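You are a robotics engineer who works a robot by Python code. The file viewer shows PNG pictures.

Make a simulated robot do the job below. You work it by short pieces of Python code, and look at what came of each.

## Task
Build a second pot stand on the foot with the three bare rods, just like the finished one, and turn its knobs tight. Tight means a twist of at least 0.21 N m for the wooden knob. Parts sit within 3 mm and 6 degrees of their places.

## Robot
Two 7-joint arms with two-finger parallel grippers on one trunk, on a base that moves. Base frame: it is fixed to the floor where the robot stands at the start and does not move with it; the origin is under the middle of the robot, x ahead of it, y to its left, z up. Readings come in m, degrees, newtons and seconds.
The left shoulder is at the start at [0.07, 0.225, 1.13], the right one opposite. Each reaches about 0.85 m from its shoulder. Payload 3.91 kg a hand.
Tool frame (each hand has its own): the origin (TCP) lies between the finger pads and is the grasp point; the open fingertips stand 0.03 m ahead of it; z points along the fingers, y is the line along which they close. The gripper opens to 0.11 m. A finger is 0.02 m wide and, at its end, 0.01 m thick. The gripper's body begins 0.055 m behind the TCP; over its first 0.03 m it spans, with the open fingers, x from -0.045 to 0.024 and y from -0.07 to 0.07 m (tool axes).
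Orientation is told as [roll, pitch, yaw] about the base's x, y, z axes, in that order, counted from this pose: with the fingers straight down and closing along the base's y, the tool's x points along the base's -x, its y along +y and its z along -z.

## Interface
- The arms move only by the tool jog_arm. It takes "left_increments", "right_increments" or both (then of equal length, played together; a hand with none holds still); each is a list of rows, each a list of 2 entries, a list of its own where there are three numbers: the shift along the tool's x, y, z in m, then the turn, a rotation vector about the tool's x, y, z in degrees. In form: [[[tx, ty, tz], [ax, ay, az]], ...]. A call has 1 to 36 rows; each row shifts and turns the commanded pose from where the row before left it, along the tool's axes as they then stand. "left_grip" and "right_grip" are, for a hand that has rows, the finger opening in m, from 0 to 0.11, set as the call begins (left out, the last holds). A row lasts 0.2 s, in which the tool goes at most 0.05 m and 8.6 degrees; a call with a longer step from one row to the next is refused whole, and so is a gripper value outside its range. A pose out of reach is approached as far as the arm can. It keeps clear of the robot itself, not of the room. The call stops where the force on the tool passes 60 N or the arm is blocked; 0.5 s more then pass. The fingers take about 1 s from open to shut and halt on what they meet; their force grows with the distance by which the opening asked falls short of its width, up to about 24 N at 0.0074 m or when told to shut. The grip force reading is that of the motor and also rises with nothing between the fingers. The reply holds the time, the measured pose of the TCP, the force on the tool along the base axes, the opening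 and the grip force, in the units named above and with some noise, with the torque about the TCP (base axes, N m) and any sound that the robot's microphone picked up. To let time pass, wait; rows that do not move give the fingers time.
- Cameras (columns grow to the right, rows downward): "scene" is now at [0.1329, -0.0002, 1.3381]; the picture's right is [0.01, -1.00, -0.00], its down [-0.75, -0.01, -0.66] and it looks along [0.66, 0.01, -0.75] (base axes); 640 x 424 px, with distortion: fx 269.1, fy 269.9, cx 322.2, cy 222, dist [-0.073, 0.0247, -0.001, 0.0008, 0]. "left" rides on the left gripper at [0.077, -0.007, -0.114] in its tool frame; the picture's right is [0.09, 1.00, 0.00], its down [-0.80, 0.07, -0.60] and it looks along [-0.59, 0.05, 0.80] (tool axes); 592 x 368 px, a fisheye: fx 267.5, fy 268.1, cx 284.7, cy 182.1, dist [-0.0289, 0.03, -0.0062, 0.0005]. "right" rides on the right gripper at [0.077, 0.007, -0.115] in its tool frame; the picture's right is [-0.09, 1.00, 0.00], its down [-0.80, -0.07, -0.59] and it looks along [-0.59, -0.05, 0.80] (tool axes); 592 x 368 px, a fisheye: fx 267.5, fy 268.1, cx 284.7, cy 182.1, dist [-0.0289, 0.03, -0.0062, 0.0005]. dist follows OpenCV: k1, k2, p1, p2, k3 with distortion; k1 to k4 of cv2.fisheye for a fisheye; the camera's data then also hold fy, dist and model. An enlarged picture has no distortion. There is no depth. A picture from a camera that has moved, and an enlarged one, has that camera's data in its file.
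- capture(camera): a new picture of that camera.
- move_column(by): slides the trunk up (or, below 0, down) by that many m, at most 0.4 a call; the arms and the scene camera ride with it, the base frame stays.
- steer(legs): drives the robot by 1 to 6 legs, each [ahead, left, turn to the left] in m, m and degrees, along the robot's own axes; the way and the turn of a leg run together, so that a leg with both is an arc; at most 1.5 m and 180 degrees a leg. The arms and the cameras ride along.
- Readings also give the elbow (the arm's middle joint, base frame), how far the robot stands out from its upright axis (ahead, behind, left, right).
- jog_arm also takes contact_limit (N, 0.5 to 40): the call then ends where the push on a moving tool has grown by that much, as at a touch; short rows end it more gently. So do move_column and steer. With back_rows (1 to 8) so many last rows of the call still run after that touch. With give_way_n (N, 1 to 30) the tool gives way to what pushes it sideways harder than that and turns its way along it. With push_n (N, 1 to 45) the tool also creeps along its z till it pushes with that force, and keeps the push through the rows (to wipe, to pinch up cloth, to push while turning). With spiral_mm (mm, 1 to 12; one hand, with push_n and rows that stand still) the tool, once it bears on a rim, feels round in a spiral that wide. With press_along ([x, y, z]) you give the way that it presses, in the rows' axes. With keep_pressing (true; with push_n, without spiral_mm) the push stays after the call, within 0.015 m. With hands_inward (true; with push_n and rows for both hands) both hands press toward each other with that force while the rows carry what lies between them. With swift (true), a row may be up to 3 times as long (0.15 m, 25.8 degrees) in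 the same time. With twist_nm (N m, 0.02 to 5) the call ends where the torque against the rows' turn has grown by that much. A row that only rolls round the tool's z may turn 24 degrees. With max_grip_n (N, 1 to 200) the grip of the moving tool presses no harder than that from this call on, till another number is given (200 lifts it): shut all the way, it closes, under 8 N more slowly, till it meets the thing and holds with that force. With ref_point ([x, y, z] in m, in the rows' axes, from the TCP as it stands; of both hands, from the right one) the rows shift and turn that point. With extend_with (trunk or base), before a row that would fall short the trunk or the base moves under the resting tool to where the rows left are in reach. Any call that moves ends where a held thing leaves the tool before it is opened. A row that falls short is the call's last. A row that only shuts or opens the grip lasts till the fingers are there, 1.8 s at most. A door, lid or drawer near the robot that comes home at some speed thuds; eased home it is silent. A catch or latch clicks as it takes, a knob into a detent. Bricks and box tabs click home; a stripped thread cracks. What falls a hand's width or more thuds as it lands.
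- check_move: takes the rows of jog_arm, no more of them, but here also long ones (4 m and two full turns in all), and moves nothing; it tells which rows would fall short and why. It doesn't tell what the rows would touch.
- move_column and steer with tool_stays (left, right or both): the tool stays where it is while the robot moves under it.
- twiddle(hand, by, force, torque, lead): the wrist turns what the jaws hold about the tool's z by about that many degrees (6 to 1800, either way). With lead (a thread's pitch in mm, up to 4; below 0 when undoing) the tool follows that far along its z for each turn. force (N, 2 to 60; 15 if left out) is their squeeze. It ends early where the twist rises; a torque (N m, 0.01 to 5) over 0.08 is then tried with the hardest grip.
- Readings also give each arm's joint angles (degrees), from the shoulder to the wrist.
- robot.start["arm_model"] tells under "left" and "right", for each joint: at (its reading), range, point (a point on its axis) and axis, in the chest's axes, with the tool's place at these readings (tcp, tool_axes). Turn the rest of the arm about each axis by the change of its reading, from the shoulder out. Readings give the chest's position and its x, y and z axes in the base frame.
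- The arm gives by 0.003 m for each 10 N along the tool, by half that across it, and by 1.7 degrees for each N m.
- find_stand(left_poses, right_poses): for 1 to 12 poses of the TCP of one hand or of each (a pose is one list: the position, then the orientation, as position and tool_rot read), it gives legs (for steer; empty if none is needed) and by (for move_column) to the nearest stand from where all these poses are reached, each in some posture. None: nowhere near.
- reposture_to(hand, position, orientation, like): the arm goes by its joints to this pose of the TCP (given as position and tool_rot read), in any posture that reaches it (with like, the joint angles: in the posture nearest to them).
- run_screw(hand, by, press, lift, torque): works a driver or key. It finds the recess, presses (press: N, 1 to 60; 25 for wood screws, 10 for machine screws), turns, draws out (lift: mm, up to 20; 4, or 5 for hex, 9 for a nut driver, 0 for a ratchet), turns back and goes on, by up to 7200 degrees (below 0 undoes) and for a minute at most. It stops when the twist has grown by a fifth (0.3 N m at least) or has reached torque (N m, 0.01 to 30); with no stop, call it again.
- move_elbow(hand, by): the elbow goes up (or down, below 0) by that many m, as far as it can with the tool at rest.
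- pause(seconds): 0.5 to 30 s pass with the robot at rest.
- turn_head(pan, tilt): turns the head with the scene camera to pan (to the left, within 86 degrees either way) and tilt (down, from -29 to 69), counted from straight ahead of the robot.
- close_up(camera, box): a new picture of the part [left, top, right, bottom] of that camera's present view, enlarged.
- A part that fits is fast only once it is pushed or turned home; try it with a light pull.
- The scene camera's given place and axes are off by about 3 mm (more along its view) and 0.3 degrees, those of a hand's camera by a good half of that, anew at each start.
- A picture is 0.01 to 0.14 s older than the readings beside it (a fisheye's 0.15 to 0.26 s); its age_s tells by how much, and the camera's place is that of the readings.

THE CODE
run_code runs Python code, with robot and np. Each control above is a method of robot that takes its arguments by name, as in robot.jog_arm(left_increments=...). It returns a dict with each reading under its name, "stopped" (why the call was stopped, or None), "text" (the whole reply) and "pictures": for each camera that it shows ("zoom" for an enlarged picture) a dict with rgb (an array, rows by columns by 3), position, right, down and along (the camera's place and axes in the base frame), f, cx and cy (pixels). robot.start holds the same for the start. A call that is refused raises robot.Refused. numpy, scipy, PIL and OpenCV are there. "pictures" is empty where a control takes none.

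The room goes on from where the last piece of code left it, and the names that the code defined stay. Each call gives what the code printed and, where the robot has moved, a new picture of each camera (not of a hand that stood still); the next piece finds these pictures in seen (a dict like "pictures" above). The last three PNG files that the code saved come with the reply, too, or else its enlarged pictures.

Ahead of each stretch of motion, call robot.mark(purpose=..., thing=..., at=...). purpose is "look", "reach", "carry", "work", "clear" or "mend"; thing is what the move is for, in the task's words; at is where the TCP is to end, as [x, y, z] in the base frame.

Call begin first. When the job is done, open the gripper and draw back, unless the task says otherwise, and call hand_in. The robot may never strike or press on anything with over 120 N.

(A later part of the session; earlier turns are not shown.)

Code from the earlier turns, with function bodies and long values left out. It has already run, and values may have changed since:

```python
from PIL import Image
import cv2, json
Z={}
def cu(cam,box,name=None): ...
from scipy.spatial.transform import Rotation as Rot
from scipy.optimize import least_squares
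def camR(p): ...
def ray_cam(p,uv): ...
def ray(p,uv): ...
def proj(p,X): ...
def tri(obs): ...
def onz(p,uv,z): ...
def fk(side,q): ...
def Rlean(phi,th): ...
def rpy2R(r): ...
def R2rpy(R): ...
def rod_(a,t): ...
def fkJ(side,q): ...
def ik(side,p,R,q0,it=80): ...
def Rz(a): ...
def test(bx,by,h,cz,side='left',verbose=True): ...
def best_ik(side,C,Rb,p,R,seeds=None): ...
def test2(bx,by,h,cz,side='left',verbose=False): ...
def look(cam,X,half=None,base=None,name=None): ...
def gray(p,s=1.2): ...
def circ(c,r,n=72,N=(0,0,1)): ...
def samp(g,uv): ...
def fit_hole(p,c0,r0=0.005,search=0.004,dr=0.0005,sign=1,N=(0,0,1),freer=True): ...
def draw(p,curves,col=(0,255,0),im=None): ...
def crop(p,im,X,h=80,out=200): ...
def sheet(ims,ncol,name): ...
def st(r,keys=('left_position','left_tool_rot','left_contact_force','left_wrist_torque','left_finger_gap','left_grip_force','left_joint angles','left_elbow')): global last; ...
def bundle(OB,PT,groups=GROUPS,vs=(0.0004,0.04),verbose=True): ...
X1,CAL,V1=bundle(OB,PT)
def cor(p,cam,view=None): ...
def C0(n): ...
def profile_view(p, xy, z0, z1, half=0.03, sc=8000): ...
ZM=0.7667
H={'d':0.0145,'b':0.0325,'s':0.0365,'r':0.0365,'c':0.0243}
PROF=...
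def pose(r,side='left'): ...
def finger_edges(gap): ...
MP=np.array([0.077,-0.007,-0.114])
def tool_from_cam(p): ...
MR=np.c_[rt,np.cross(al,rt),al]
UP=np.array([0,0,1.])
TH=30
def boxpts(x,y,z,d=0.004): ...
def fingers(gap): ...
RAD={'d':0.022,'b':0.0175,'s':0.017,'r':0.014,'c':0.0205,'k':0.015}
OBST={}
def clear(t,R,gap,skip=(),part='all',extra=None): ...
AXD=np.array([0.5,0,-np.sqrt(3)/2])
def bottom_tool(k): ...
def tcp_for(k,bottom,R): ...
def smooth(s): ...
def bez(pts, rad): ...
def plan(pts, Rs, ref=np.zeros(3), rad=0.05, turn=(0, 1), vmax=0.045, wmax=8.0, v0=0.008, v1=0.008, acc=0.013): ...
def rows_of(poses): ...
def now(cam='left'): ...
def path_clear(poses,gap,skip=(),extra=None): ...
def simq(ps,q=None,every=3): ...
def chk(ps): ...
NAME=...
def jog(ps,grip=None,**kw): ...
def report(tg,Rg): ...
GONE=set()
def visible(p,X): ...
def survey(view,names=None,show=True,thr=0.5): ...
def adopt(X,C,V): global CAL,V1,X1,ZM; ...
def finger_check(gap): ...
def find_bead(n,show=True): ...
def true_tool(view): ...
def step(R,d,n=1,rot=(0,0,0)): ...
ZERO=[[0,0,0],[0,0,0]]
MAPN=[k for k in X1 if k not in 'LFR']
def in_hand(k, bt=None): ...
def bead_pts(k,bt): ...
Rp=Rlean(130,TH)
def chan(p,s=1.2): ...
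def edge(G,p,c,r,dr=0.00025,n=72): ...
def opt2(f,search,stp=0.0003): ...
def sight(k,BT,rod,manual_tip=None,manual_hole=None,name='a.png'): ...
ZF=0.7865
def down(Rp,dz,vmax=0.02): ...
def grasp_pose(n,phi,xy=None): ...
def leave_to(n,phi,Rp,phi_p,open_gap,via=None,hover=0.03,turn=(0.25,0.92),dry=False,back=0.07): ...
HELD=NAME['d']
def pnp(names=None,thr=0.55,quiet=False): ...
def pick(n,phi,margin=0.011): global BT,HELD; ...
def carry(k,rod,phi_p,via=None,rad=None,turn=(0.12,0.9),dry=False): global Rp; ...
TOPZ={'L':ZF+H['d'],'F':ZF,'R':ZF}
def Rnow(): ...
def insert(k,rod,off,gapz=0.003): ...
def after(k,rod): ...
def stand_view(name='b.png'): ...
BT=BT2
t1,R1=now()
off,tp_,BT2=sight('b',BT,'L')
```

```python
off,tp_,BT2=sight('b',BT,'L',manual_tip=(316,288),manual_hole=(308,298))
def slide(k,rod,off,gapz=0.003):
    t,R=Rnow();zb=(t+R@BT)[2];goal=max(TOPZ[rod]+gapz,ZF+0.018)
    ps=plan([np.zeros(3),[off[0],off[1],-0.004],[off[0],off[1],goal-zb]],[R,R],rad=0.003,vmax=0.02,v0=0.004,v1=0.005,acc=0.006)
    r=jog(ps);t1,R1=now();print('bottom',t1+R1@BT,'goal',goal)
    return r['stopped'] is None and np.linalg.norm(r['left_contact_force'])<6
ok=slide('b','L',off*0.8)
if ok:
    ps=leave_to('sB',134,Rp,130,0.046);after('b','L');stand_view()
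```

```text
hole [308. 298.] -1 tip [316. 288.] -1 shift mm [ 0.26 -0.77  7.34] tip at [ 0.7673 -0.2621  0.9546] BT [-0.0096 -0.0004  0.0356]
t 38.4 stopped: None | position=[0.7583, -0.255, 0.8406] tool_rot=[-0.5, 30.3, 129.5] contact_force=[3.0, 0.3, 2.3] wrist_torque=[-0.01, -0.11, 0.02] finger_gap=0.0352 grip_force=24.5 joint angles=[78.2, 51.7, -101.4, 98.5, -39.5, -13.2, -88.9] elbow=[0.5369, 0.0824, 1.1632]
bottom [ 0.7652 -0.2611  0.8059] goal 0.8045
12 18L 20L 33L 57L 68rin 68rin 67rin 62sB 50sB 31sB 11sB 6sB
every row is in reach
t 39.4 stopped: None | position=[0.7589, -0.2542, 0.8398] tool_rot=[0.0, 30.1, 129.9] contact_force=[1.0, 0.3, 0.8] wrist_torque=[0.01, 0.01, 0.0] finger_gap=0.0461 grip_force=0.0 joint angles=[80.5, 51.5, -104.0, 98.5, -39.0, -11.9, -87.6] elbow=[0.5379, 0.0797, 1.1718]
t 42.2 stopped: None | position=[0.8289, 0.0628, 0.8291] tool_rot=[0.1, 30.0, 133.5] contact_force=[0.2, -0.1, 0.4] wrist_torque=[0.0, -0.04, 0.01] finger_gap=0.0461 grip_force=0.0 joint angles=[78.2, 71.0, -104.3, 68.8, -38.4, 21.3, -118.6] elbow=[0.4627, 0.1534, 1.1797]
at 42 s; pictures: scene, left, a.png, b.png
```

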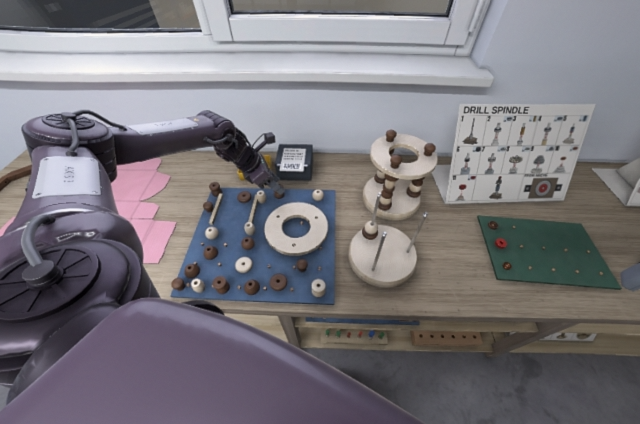

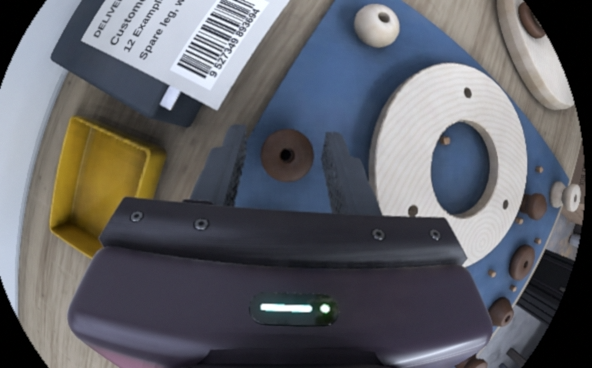

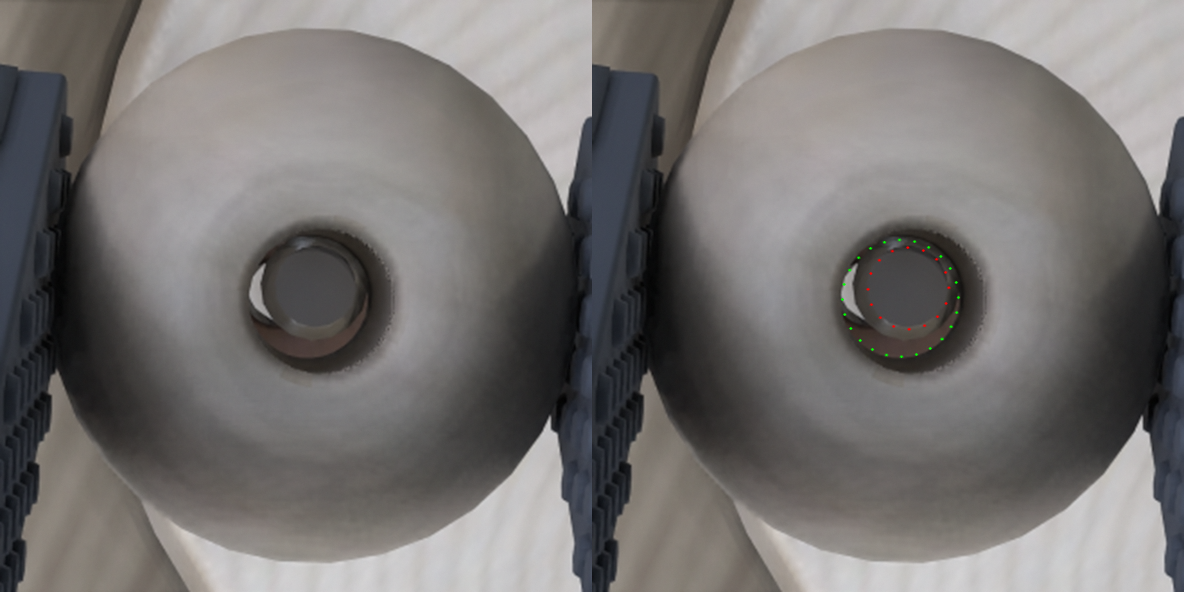

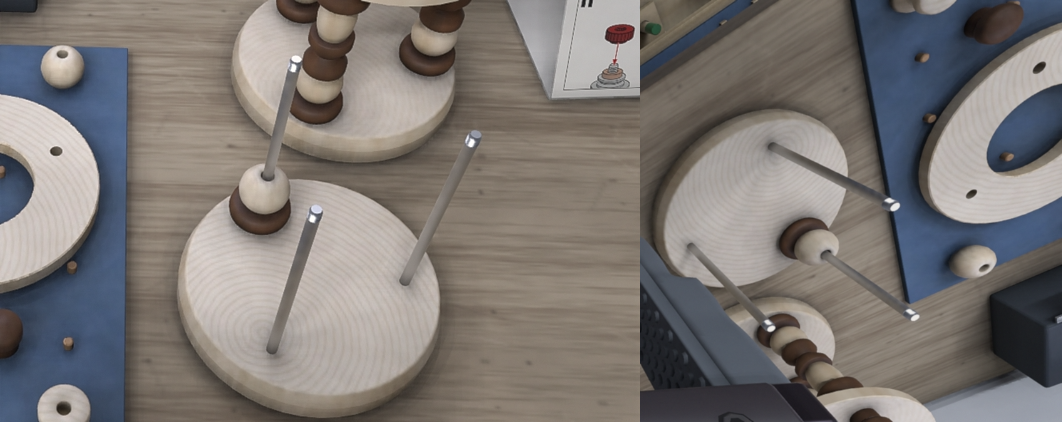

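```python
def insert(k,rod,off,gapz=0.003,drift=(0.007,-0.002)):
    t,R=Rnow()
    rows=step(R,[off[0],off[1],-0.004])+step(R,[0,0,off[2]+0.004-0.012],4)
    r=jog(rows,contact_limit=5)
    if r['stopped']: print('STOPPED');return False
    zb=X1[rod][2]-0.012;goal=max(TOPZ[rod]+gapz,ZF+0.018);dz=zb-goal
    if dz>0.002:
        ps=plan([np.zeros(3),[drift[0]*dz,drift[1]*dz,-dz]],[R,R],vmax=0.02,v0=0.005,v1=0.005,acc=0.006);c=chk(ps)
        if not c.startswith('every'): print(c);return False
        r=jog(ps)
    t1,R1=now();print('bottom',t1+R1@BT,'goal',goal)
    return r['stopped'] is None and np.linalg.norm(r['left_contact_force'])<6
if pick('sB',134):
    ps=carry('s','L',130);off,tp_,BT2=sight('s',BT,'L')
```

```text
pnp n 2 shift [-0.51 -3.15  4.9 ] [-0.1   0.01 -0.02] cost 6.1
to go [ -2.   -0.1 -34.2] [0.17 0.13 0.62]
27rin 23r1
t 44.4 stopped: stopped in row 7 (left hand): the force on the tool changed by as much as was asked; the commanded pose now lies on the row's line, as far along as the tool got | position=[0.8243, 0.0609, 0.7988] tool_rot=[0.0, 29.6, 134.4] contact_force=[0.0, 0.1, 1.8] wrist_torque=[-0.04, 0.0, -0.03] finger_gap=0.0459 grip_force=0.3 joint angles=[73.9, 68.8, -104.4, 66.5, -34.2, 20.9, -117.0] elbow=[0.4737, 0.1459, 1.1711]
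pnp n 3 shift [-1.68  0.86  0.7 ] [0.01 0.01 0.09] cost 1.7
at grasp err [-0.6  0.8 -1. ]
t 45.4 stopped: None | position=[0.824, 0.0611, 0.7989] tool_rot=[-0.2, 29.8, 134.4] contact_force=[-0.9, -0.5, 1.6] wrist_torque=[-0.03, 0.02, 0.02] finger_gap=0.0331 grip_force=23.6 joint angles=[73.8, 69.0, -104.3, 66.7, -33.9, 20.9, -117.1] elbow=[0.4727, 0.1456, 1.1689]
top in tool [ 0.0101 -0.0002  0.0014] [ 0.0108 -0.0008  0.0018] 0.95
13 25r1 28r1 39r1 75r1 111box 138b3 148mod 121mod 88L 60L 40L 29L 18L
every row is in reach
t 48.4 stopped: None | position=[0.7583, -0.2569, 0.9988] tool_rot=[-0.1, 30.0, 130.2] contact_force=[0.0, 0.3, -1.1] wrist_torque=[-0.02, -0.02, 0.03] finger_gap=0.0331 grip_force=24.2 joint angles=[93.6, 54.7, -91.0, 106.6, -62.1, -5.0, -76.4] elbow=[0.5308, 0.0978, 1.2255]
cam-pose err mm [-2.08 -2.56 -0.43] deg [-0.08  0.02  0.21] | reading err [-1.02 -1.94 -0.4 ] [ 0.06 -0.07  0.25]
hole [318.4 305.8] 0.91 tip [268.8 317.4] 0.6 shift mm [  1.88   3.16 -11.58] tip at [ 0.766  -0.2619  0.9546] BT [-0.0075 -0.0004  0.0334]
at 48 s; pictures: scene, left, b.png, a.png
```

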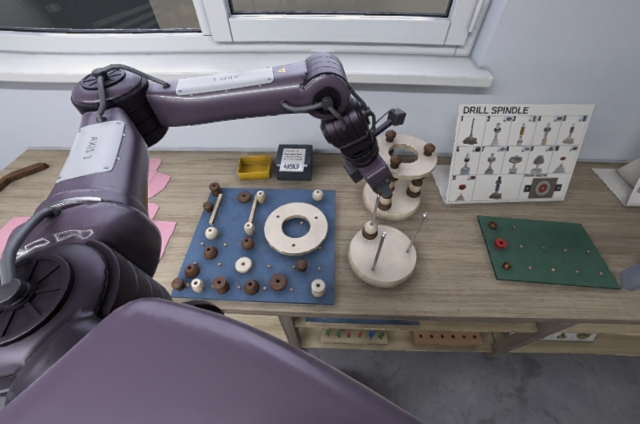

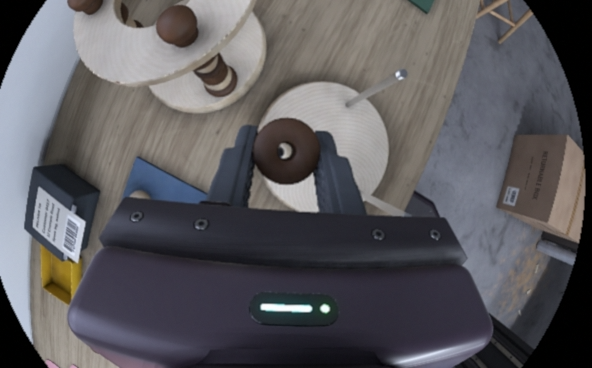

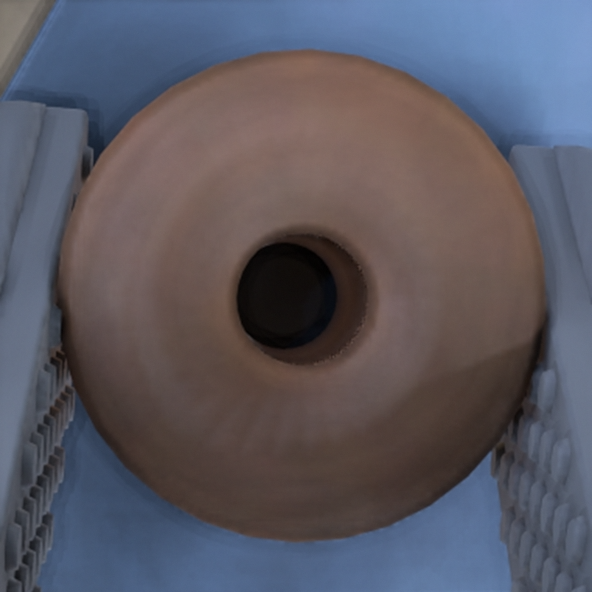

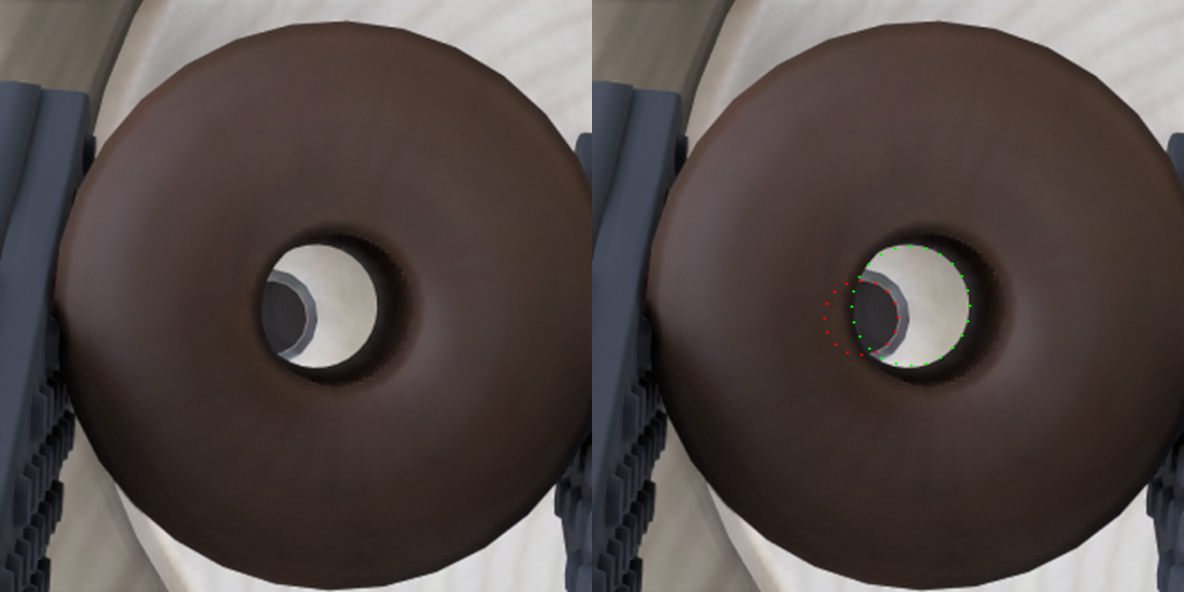

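```python
def sight(k,BT,rod,manual_tip=None,manual_hole=None,name='a.png'):
    base=robot.capture(camera='left')['pictures']['left'];tt,RR=tool_from_cam(base)
    b=tt+RR@BT;p=cor(look('left',b,22,base),'left');G=chan(p,1.5);RH=0.00465*0.17/np.linalg.norm([0.17])*np.linalg.norm(BT-MP)/0.1705
    sq=lambda d:np.sqrt(np.abs(d))
    if manual_hole is None:
        d,s1=opt2(lambda x:-np.mean(sq(edge(G,p,b+[x[0],x[1],0],RH,0.00015))),0.0012,0.0002);hb=b+d
    else: hb=onz(p,manual_hole,b[2]);s1=-1
    zt=X1[rod][2];t0=onz(p,proj(p,hb)[0],zt);cu_=proj(p,hb)[0];rp=np.linalg.norm(proj(p,circ(hb,RH,8))-cu_,axis=1).mean()
    def f(x):
        tot=0
        for r_,dz in ((0.003,0),(0.00395,-0.002)):
            c=t0+[x[0],x[1],dz];m=np.linalg.norm(proj(p,circ(c,r_))-cu_,axis=1)<rp*0.88;tot+=np.sum(sq(edge(G,p,c,r_,0.0002))*m)/72
        return -tot
    if manual_tip is None: d,s2=opt2(f,0.0054);tp_=t0+d
    else: tp_=onz(p,manual_tip,zt);s2=-1
    im=draw(p,[circ(hb,RH,24)]);im=draw(p,[circ(tp_,0.003,16)],(255,0,0),im)
    Image.fromarray(np.hstack([p['rgb'][120:480,120:480],im[120:480,120:480]])).save(name)
    off=tp_-hb;print('hole',proj(p,hb)[0].round(1)-120,round(s1,2),'tip',proj(p,tp_)[0].round(1)-120,round(s2,2),'shift mm',(off*1000).round(2),'tip at',tp_,'BT',RR.T@(hb-tt))
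    return off,tp_,RR.T@(hb-tt)
off,tp_,BT=sight('s',BT,'L')
if np.hypot(off[0]-0.0018,off[1]-0.003)<0.0006 and insert('s','L',off*[0.92,0.92,1]):
    ps=leave_to('r3',146,Rp,130,0.044);after('s','L');stand_view()
```

```text
hole [196.2 186. ] 0.82 tip [148.3 197.3] 0.58 shift mm [  1.8    3.05 -11.58] tip at [ 0.766  -0.2619  0.9546] BT [-0.0075 -0.0006  0.0333]
t 49.9 stopped: stopped in row 5 (left hand): the force on the tool changed by as much as was asked; the commanded pose now lies on the row's line, as far along as the tool got | position=[0.7617, -0.2539, 0.9856] tool_rot=[-0.1, 29.9, 130.3] contact_force=[-0.5, 0.0, 0.1] wrist_torque=[-0.01, 0.03, -0.02] finger_gap=0.0331 grip_force=23.7 joint angles=[92.1, 54.9, -91.5, 105.7, -60.5, -5.7, -78.0] elbow=[0.5307, 0.0948, 1.2182]
STOPPED
at 50 s; pictures: scene, left, a.png
```

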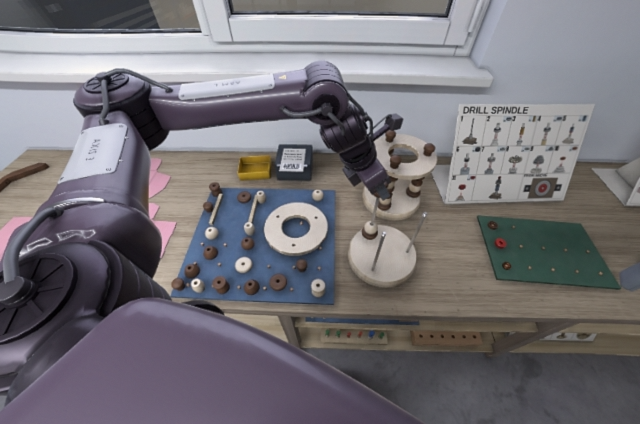

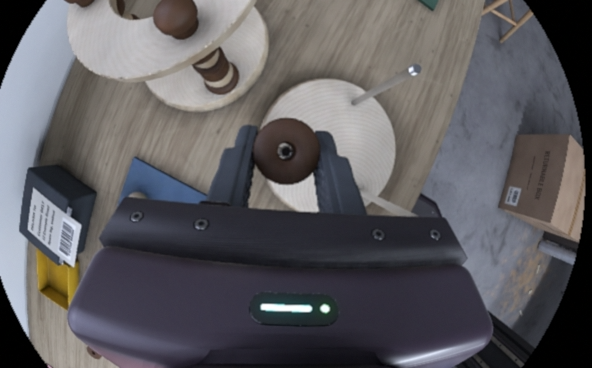

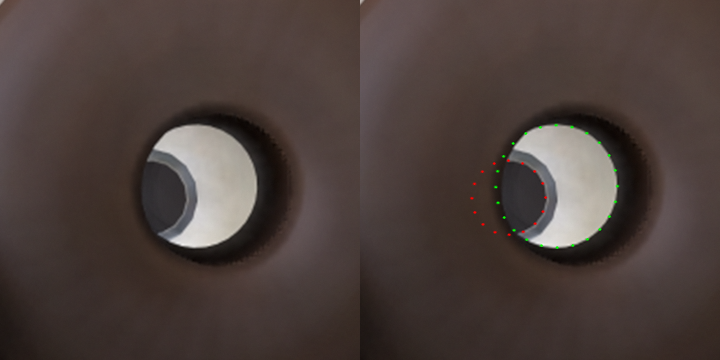

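```python
t1,R1=now();print(t1+R1@BT)
off,tp_,BT2=sight('s',BT,'L')
look('scene',X1['L'],20,name='sv');Image.fromarray(Z['sv']['rgb']).save('b.png')
```

```text
[ 0.7679 -0.2615  0.9532]
hole [196.2 186.1] 0.82 tip [207.6 194.3] 1.03 shift mm [-1.01 -0.13  1.34] tip at [ 0.7669 -0.2616  0.9546] BT [-0.0075 -0.0006  0.0333]
at 50 s; pictures: a.png, b.png
```

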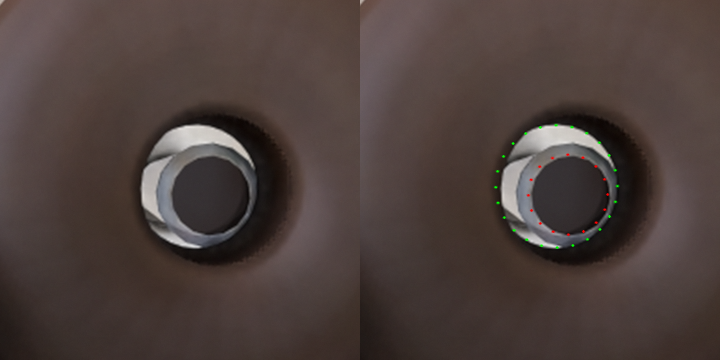

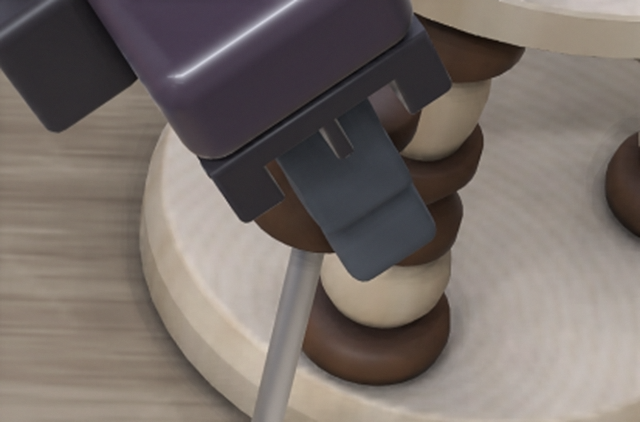

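```python
def slide(k,rod,off,gapz=0.003,drift=(0.007,-0.002)):
    t,R=Rnow();r=jog(step(R,[off[0],off[1],-0.001])+step(R,[0,0,-0.011],3),contact_limit=8)
    if r['stopped']: print('STOPPED');return False
    zb=(t+R@BT)[2]-0.012;goal=max(TOPZ[rod]+gapz,ZF+0.018);dz=zb-goal
    if dz>0.002: r=jog(plan([np.zeros(3),[drift[0]*dz,drift[1]*dz,-dz]],[R,R],vmax=0.02,v0=0.005,v1=0.005,acc=0.006))
    t1,R1=now();print('bottom',t1+R1@BT,'goal',goal)
    return r['stopped'] is None and np.linalg.norm(r['left_contact_force'])<6
if slide('s','L',off*0.85):
    ps=leave_to('r3',146,Rp,130,0.044,dry=True);simq(ps)
```

```text
t 51.2 stopped: None | position=[0.7607, -0.2535, 0.9738] tool_rot=[0.0, 29.9, 130.2] contact_force=[-1.7, -1.5, 0.0] wrist_torque=[-0.05, 0.04, -0.03] finger_gap=0.0331 grip_force=24.4 joint angles=[90.7, 55.0, -92.1, 105.5, -59.0, -6.5, -78.9] elbow=[0.5302, 0.0936, 1.2122]
t 53.8 stopped: None | position=[0.7601, -0.2549, 0.8674] tool_rot=[-0.1, 29.9, 130.2] contact_force=[0.7, -3.7, 0.3] wrist_torque=[0.01, 0.01, 0.02] finger_gap=0.0331 grip_force=23.6 joint angles=[79.1, 53.1, -96.8, 100.3, -45.3, -12.6, -87.1] elbow=[0.5349, 0.0898, 1.1702]
bottom [ 0.7664 -0.262   0.8373] goal 0.8364999999999999
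14 8sta 19sta 40sta 69rin 66kC 60kC 60kC 72rin 66c3 57sC 53sC 37r3 15r3 8r3
every row is in reach
0 [ 76.  53. -93. 100. -47. -13. -88.] 0.0 [0.53 0.09 1.16]
3 [ 69.  68. -84. 114. -50. -14. -91.] 0.0 [0.48 0.15 1.16]
6 [ 56.  96. -80. 130. -39. -10. -98.] 0.0 [0.36 0.2  1.22]
9 [  43.  123.  -87.  138.  -17.   -0. -108.] 0.0 [0.26 0.18 1.32]
12 [  23.  132. -100.  131.   11.   12. -116.] 0.0 [0.27 0.15 1.38]
14 [   9.  122.  -97.  125.   25.   10. -114.] 0.0 [0.33 0.17 1.35]
at 54 s; pictures: scene, left
```

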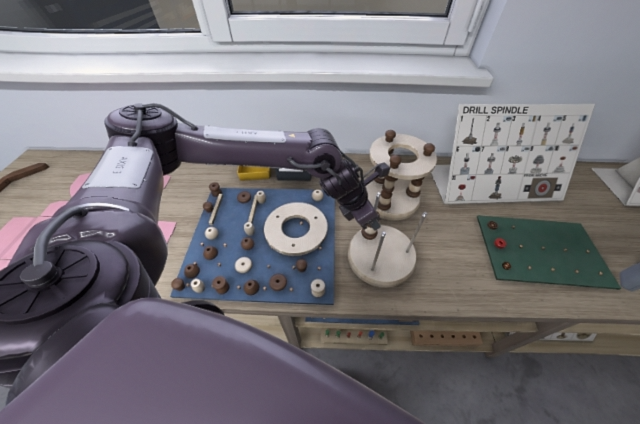

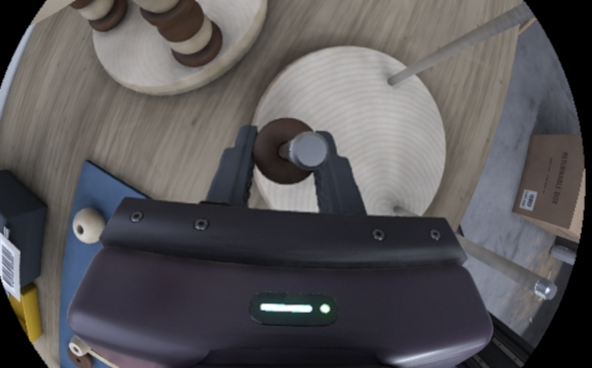

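```python
ps=leave_to('r3',146,Rp,130,0.044);after('s','L');stand_view('c.png')
t,R=pnp();print(((t-ps[-1][0])*1000).round(1))
```

```text
14 8sta 19sta 40sta 69rin 66kC 60kC 60kC 72rin 66c3 57sC 53sC 37r3 15r3 8r3
every row is in reach
t 54.9 stopped: None | position=[0.7615, -0.2533, 0.8682] tool_rot=[0.0, 29.9, 130.3] contact_force=[0.3, 0.2, -0.3] wrist_torque=[-0.01, 0.01, 0.0] finger_gap=0.0439 grip_force=0.0 joint angles=[79.1, 53.1, -96.8, 100.2, -45.3, -12.4, -87.2] elbow=[0.5301, 0.0901, 1.1712]
t 58.6 stopped: None | position=[0.4602, 0.1128, 0.8319] tool_rot=[-0.1, 30.3, 145.8] contact_force=[-0.2, 0.4, 0.6] wrist_torque=[-0.01, -0.01, -0.01] finger_gap=0.0439 grip_force=0.0 joint angles=[65.0, 134.1, -120.8, 124.5, -16.4, 10.4, -131.1] elbow=[0.1689, 0.1685, 1.2885]
pnp n 6 shift [-0.97  0.61 -0.03] [ 0.06  0.13 -0.02] cost 4.9
[2.7 2.  0.1]
at 59 s; pictures: scene, left, c.png
```

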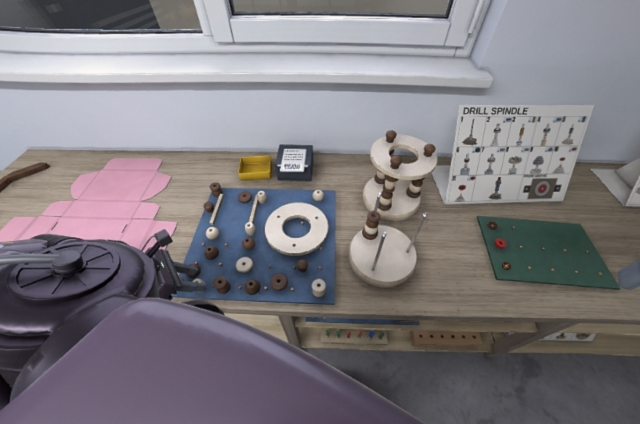

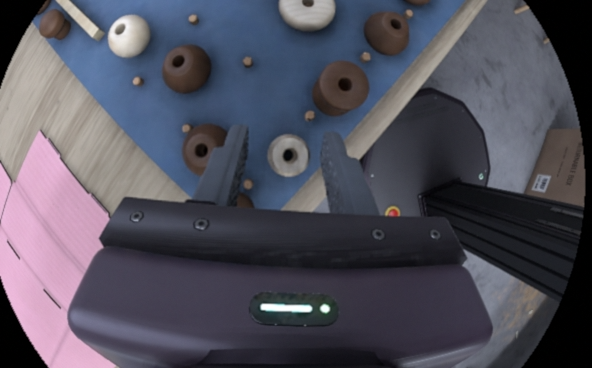

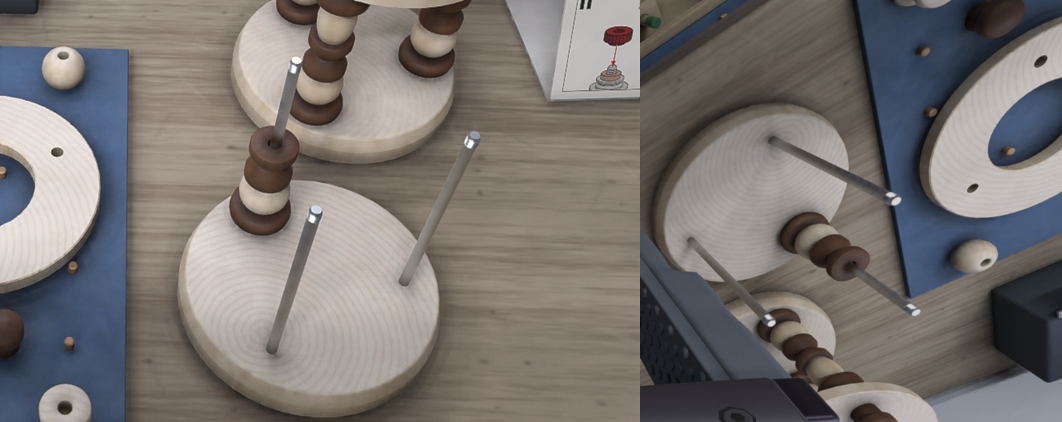

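```python
BIAS={'L':np.array([0.0012,0.002,0]),'R':np.array([0.0012,0.002,0]),'F':np.array([0.0012,0.002,0])}
def carry(k,rod,phi_p,via=None,rad=None,turn=(0.12,0.9),dry=False,lift=0.14,hov=0.010,th=None):
    global Rp
    t,R=pnp(quiet=True);Rp=Rlean(phi_p,TH if th is None else th);b0=t+R@BT;tip=X1[rod]+BIAS[rod]
    if via is None:
        d=tip[:2]-b0[:2];d=np.r_[d/np.linalg.norm(d),0];via=[b0+[0,0,lift],tip-0.11*d+[0,0,0.045]];rad=[(lift-0.03,0.15),0.15]
    ps=plan([b0]+via+[tip+[0,0,0.04],tip+[0,0,hov]],[R,Rp],ref=BT,rad=rad+[(0.04,0.02)],turn=turn,v1=0.004)
    print(len(ps)-1,path_clear(ps,2*RAD[k],extra=bead_pts(k,BT)));c=chk(ps);print(c)
    if dry or not c.startswith('every'): return None
    robot.mark(purpose='carry',thing=NAME[k],at=(np.r_[tip[:2],max(TOPZ[rod],ZF+0.02)]-Rp@BT).round(4).tolist())
    r=jog(ps);report(*ps[-1]);return ps
if pick('r3',146,0.010):
    if carry('r','L',130,lift=0.10): off,tp_,BT2=sight('r',BT,'L')
```

```text
pnp n 6 shift [-0.98  0.6  -0.03] [ 0.05  0.13 -0.02] cost 5.1
to go [ -2.7  -2.  -30.1] [0.15 0.23 0.23]
10kB 7kB
t 60.5 stopped: None | position=[0.4555, 0.1096, 0.802] tool_rot=[-0.1, 29.8, 146.3] contact_force=[-0.1, 0.4, -0.4] wrist_torque=[-0.01, -0.01, -0.01] finger_gap=0.038 grip_force=0.1 joint angles=[68.1, 130.2, -127.6, 121.3, -12.8, 8.2, -132.4] elbow=[0.18, 0.1766, 1.2687]
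pnp n 4 shift [-0.6   0.08  1.27] [-0.    0.05 -0.06] cost 3.5
at grasp err [-1.2 -0.4  1. ]
t 61.2 stopped: None | position=[0.456, 0.1098, 0.8015] tool_rot=[0.0, 29.8, 146.3] contact_force=[0.7, 0.3, -0.4] wrist_torque=[0.02, 0.01, 0.01] finger_gap=0.0274 grip_force=23.9 joint angles=[68.1, 130.1, -127.5, 121.4, -12.9, 8.2, -132.3] elbow=[0.1815, 0.177, 1.2669]
top in tool [ 0.0078 -0.001   0.0043] [ 0.008  -0.0011  0.0044] 0.89
16 12kB 19c2 29sC 55sC 81sC 104sC 130c3 147kC 153kC 148F 120F 85L 53L 37L 22L 13L
every row is in reach
t 64.8 stopped: None | position=[0.7594, -0.2553, 0.9968] tool_rot=[-0.2, 29.9, 130.1] contact_force=[-0.8, -0.1, -0.6] wrist_torque=[0.03, -0.01, 0.01] finger_gap=0.0273 grip_force=23.9 joint angles=[77.2, 53.4, -70.5, 104.9, -71.0, -11.1, -81.3] elbow=[0.5338, 0.0899, 1.1762]
cam-pose err mm [-2.93 -2.25 -3.39] deg [0.08 0.03 0.14] | reading err [-1.47 -1.33 -4.08] [ 0.19 -0.07  0.2 ]
hole [200.9 183.9] 0.46 tip [184.6 180.9] 0.44 shift mm [ 0.89  0.62 -6.6 ] tip at [ 0.7651 -0.262   0.9546] BT [-0.0104 -0.0007  0.036 ]
at 65 s; pictures: scene, left, b.png, a.png
```

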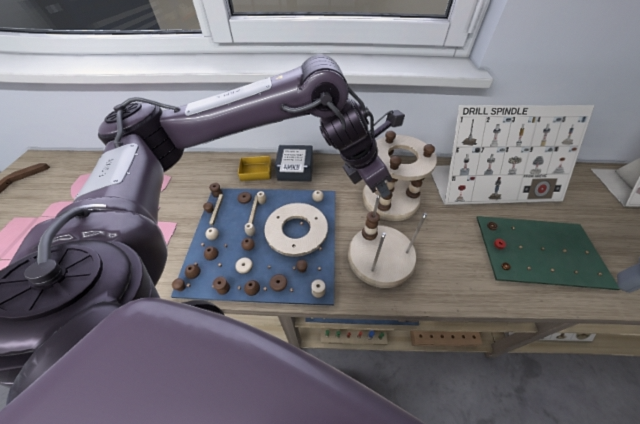

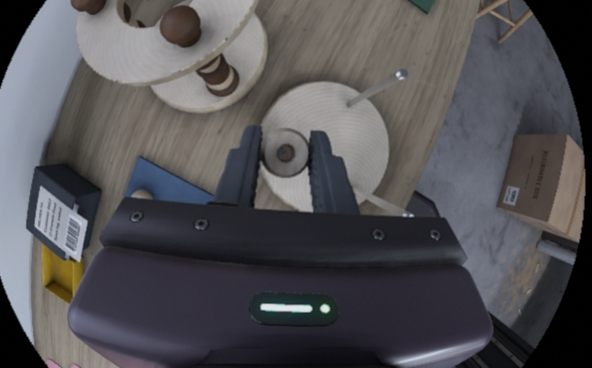

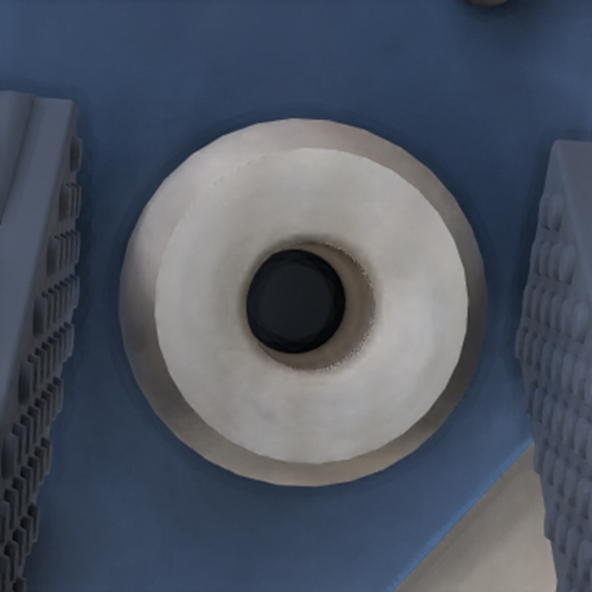

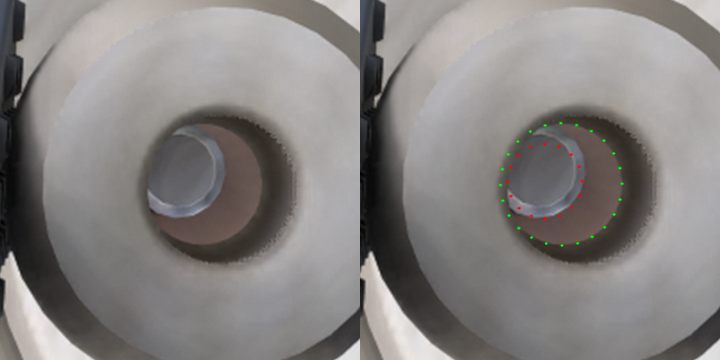

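```python
def edge(G,p,c,r,dr=0.00025,n=72):
    a,b=proj(p,circ(c,r+dr,n)),proj(p,circ(c,r-dr,n));D=np.array([samp(g,a)-samp(g,b) for g in G]);m=D.mean(0)
    return np.sqrt(m**2+4*((D-m)**2).mean(0))
def sight(k,BT,rod,manual_tip=None,manual_hole=None,name='a.png'):
    base=robot.capture(camera='left')['pictures']['left'];tt,RR=tool_from_cam(base)
    b=tt+RR@BT;p=cor(look('left',b,22,base),'left');G=chan(p,1.2);RH=0.00465*np.linalg.norm(BT-MP)/0.1705
    sq=lambda d:np.sqrt(np.abs(d))
    if manual_hole is None:
        d,s1=opt2(lambda x:-np.mean(sq(edge(G,p,b+[x[0],x[1],0],RH,0.00012))),0.0012,0.00015);hb=b+d
    else: hb=onz(p,np.array(manual_hole)+120,b[2]);s1=-1
    zt=X1[rod][2];t0=onz(p,proj(p,hb)[0],zt);cu_=proj(p,hb)[0];rp=np.linalg.norm(proj(p,circ(hb,RH,8))-cu_,axis=1).mean()
    def f(x):
        tot=0
        for r_,dz in ((0.00298,0),(0.0039,-0.0025)):
            c=t0+[x[0],x[1],dz];m=np.linalg.norm(proj(p,circ(c,r_))-cu_,axis=1)<rp*0.9;tot+=np.sum((sq(edge(G,p,c,r_,0.00012))-0.15)*m)/72
        return -tot
    if manual_tip is None: d,s2=opt2(f,0.0048,0.00015);tp_=t0+d
    else: tp_=onz(p,np.array(manual_tip)+120,zt);s2=-1
    im=draw(p,[circ(hb,RH,24)]);im=draw(p,[circ(tp_,0.003,16)],(255,0,0),im)
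    Image.fromarray(np.hstack([p['rgb'][120:480,120:480],im[120:480,120:480]])).save(name)
    off=tp_-hb;print('hole',proj(p,hb)[0].round(1)-120,round(s1,2),'tip',proj(p,tp_)[0].round(1)-120,round(s2,2),'shift mm',(off*1000).round(2),'tip at',tp_,'BT',RR.T@(hb-tt))
    return off,tp_,RR.T@(hb-tt)
off,tp_,BT2=sight('r',BT,'L',name='b.png')
r=jog([ZERO])
off,tp_,BT2=sight('r',BT,'L')
```

```text
hole [201.  183.8] 0.44 tip [178.2 170. ] 0.28 shift mm [ 1.87  0.37 -6.6 ] tip at [ 0.7661 -0.2623  0.9546] BT [-0.0104 -0.0007  0.036 ]
t 65.3 stopped: None | position=[0.7594, -0.2555, 0.9968] tool_rot=[-0.2, 29.9, 130.1] contact_force=[-0.7, 0.7, -0.4] wrist_torque=[-0.01, -0.02, -0.01] finger_gap=0.0273 grip_force=23.7 joint angles=[77.2, 53.4, -70.5, 104.9, -71.0, -11.1, -81.2] elbow=[0.5338, 0.0899, 1.1762]
hole [200.8 183.9] 0.45 tip [179.7 166.4] 0.37 shift mm [ 1.98  0.07 -6.5 ] tip at [ 0.7663 -0.2627  0.9546] BT [-0.0104 -0.0007  0.036 ]
at 65 s; pictures: scene, b.png, a.png
```

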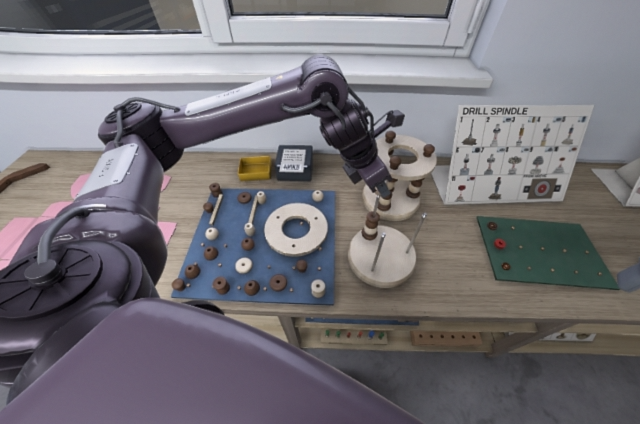

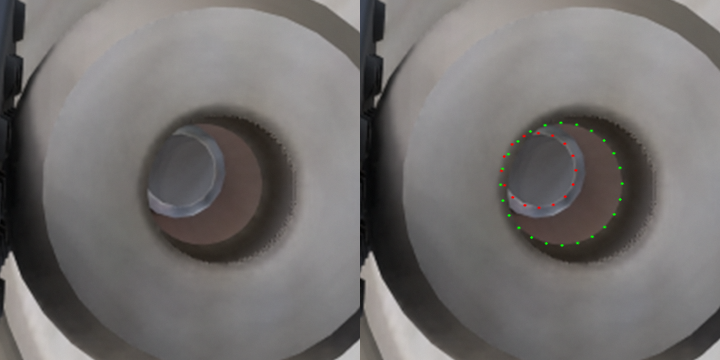

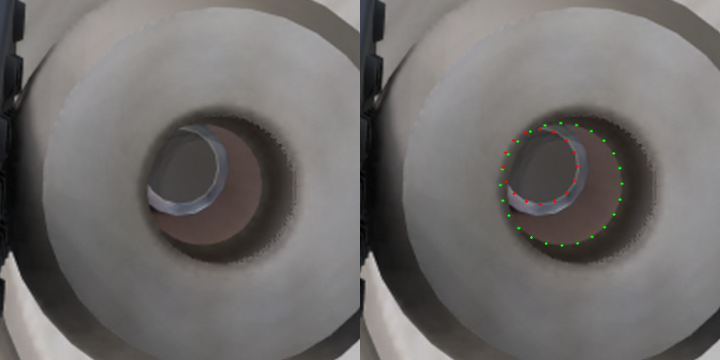

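```python
def thread(k,rod,off,gapz=0.003,drift=(0.006,-0.002)):
    global BT
    t,R=Rnow()
    if np.hypot(*off[:2])>0.0011:
        dz=min(0,off[2]+0.004);r=jog(step(R,[off[0],off[1],dz],2)+[ZERO]);o0=off
        off,tp_,BT=sight(k,BT,rod)
        if np.hypot(*off[:2])>0.0016: print('CHECK');return False
    rows=step(R,[off[0]*0.9,off[1]*0.9,max(-0.004,min(-0.001,off[2]+0.003))]);z1=max(-0.004,min(-0.001,off[2]+0.003))
    rows+=step(R,[0,0,off[2]-z1-0.012],3);r=jog(rows,contact_limit=8)
    if r['stopped']: print('STOPPED');return False
    zb=X1[rod][2]-0.012;goal=max(TOPZ[rod]+gapz,ZF+0.018);dz=zb-goal
    if dz>0.002:
        f=np.array(r['left_contact_force'][:2]);e=np.clip(f*0.00015,-0.0005,0.0005) if np.linalg.norm(f)>1.5 else 0*f
        ps=plan([np.zeros(3),[drift[0]*dz+e[0],drift[1]*dz+e[1],-dz]],[R,R],vmax=0.02,v0=0.005,v1=0.005,acc=0.006);c=chk(ps)
        if not c.startswith('every'): print(c);return False
        r=jog(ps)
    t1,R1=now();print('bottom',t1+R1@BT,'goal',goal)
    return r['stopped'] is None and np.linalg.norm(r['left_contact_force'])<6
BT=BT2
if thread('r','L',off):
    ps=leave_to('c3',130,Rp,130,0.052,dry=True);simq(ps)
look('scene',X1['L']-[0,0,0.06],35,name='sv');Image.fromarray(Z['sv']['rgb']).save('b.png')
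```

```text
t 66.5 stopped: None | position=[0.7626, -0.2551, 0.9942] tool_rot=[-0.2, 29.9, 130.1] contact_force=[0.3, -0.1, 0.1] wrist_torque=[0.01, 0.0, -0.02] finger_gap=0.0273 grip_force=23.8 joint angles=[76.9, 53.4, -70.7, 104.3, -70.6, -11.1, -81.9] elbow=[0.5376, 0.0889, 1.1777]
hole [192.8 183.8] 0.42 tip [200.7 185.2] 0.66 shift mm [-0.71 -0.48 -5.78] tip at [ 0.7678 -0.2613  0.9546] BT [-0.0104 -0.0007  0.036 ]
t 67.7 stopped: None | position=[0.7601, -0.2557, 0.9765] tool_rot=[-0.2, 29.9, 130.1] contact_force=[0.6, -0.4, -0.2] wrist_torque=[-0.01, -0.01, -0.01] finger_gap=0.0273 grip_force=24.0 joint angles=[74.9, 53.4, -71.6, 104.1, -68.2, -12.5, -83.1] elbow=[0.5333, 0.0925, 1.1713]
t 69.3 stopped: None | position=[0.7611, -0.2549, 0.907] tool_rot=[-0.2, 29.9, 130.1] contact_force=[0.1, -0.6, 0.7] wrist_torque=[0.0, -0.02, -0.01] finger_gap=0.0273 grip_force=24.2 joint angles=[67.5, 53.2, -75.1, 101.3, -58.3, -16.2, -89.6] elbow=[0.5233, 0.0912, 1.1458]
bottom [ 0.768  -0.2621  0.8724] goal 0.8729999999999999
12 10sta 17sta 32sta 61sta 88rin 75kC 72kC 76kC 67c3 44c3 22c3 10c3
every row is in reach
0 [ 70.  53. -77. 101. -58. -15. -89.] 0.0 [0.53 0.09 1.15]
3 [ 69.  67. -79. 114. -56. -13. -88.] 0.0 [0.48 0.14 1.17]
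6 [ 58.  93. -77. 132. -44. -10. -96.] 0.0 [0.37 0.2  1.21]
9 [  43.  119.  -85.  140.  -21.   -1. -114.] 0.0 [0.27 0.19 1.3 ]
12 [  25.  114.  -87.  134.   -3.   -1. -122.] 0.0 [0.31 0.19 1.3 ]
at 69 s; pictures: scene, left, a.png, b.png
```

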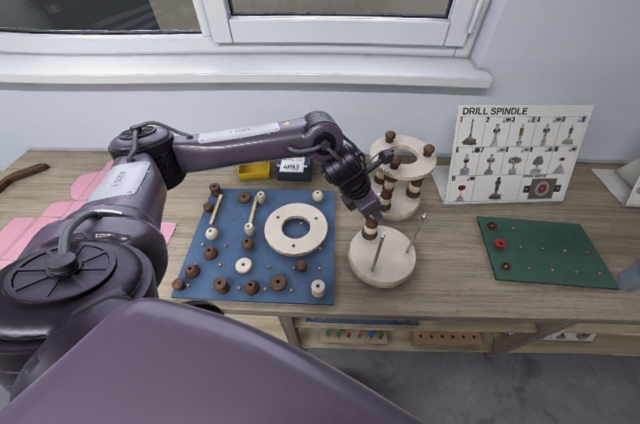

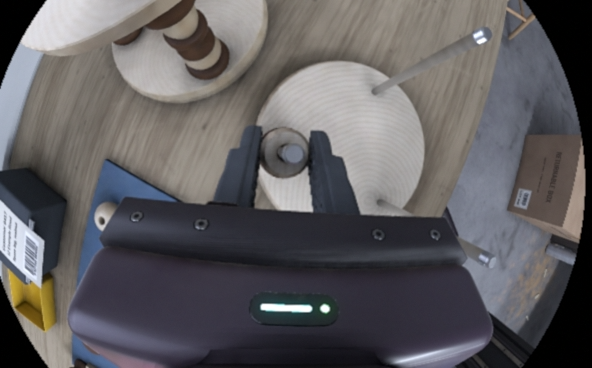

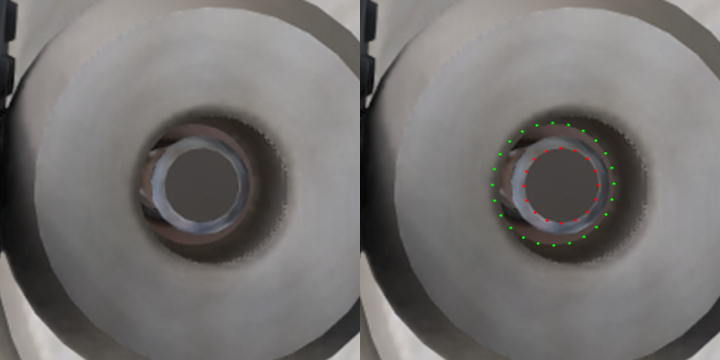

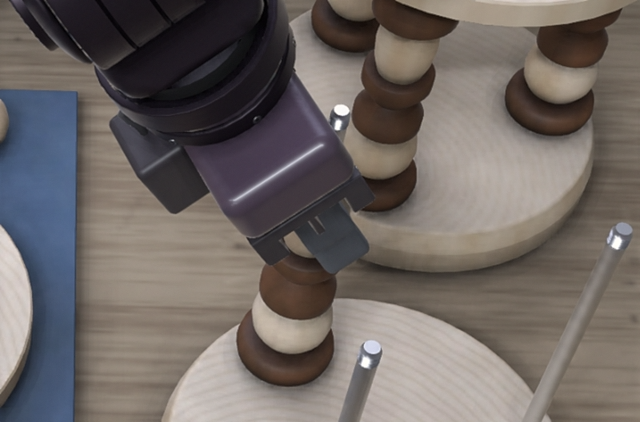

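```python
ps=leave_to('c3',130,Rp,130,0.052);after('r','L');stand_view('c.png')
t,R=pnp();print(((t-ps[-1][0])*1000).round(1))
base=robot.capture(camera='left')['pictures']['left'];ims=[]
for n in ('c1','c3'):
    p=cor(look('left',X1[n]-[0,0,0.012],40,base),'left');c,_,s=fit_hole(p,X1[n],0.0045,0.005,freer=False)
    ims.append(draw(p,[circ([c[0],c[1],ZM+z],r,40) for z,r in PROF['c']]))
sheet(ims,2,'a.png')
```

```text
12 10sta 17sta 32sta 61sta 88rin 75kC 72kC 76kC 67c3 44c3 22c3 10c3
every row is in reach
t 70.3 stopped: None | position=[0.7613, -0.2551, 0.9071] tool_rot=[0.0, 29.8, 129.7] contact_force=[-0.3, -0.8, -0.7] wrist_torque=[0.02, 0.01, -0.04] finger_gap=0.0523 grip_force=0.0 joint angles=[67.6, 53.2, -75.1, 101.1, -58.3, -15.9, -90.1] elbow=[0.5217, 0.0914, 1.1436]
t 73.8 stopped: None | position=[0.5073, -0.0139, 0.8296] tool_rot=[0.0, 29.8, 129.7] contact_force=[0.2, 0.3, -0.1] wrist_torque=[-0.02, 0.01, 0.02] finger_gap=0.0523 grip_force=0.0 joint angles=[49.5, 115.4, -104.7, 133.7, -13.0, -2.1, -126.2] elbow=[0.2695, 0.1995, 1.278]
pnp n 6 shift [0.26 2.65 1.07] [-0.04  0.04  0.16] cost 7.0
[-1.4  1.3  0.3]
at 74 s; pictures: scene, left, c.png, a.png
```

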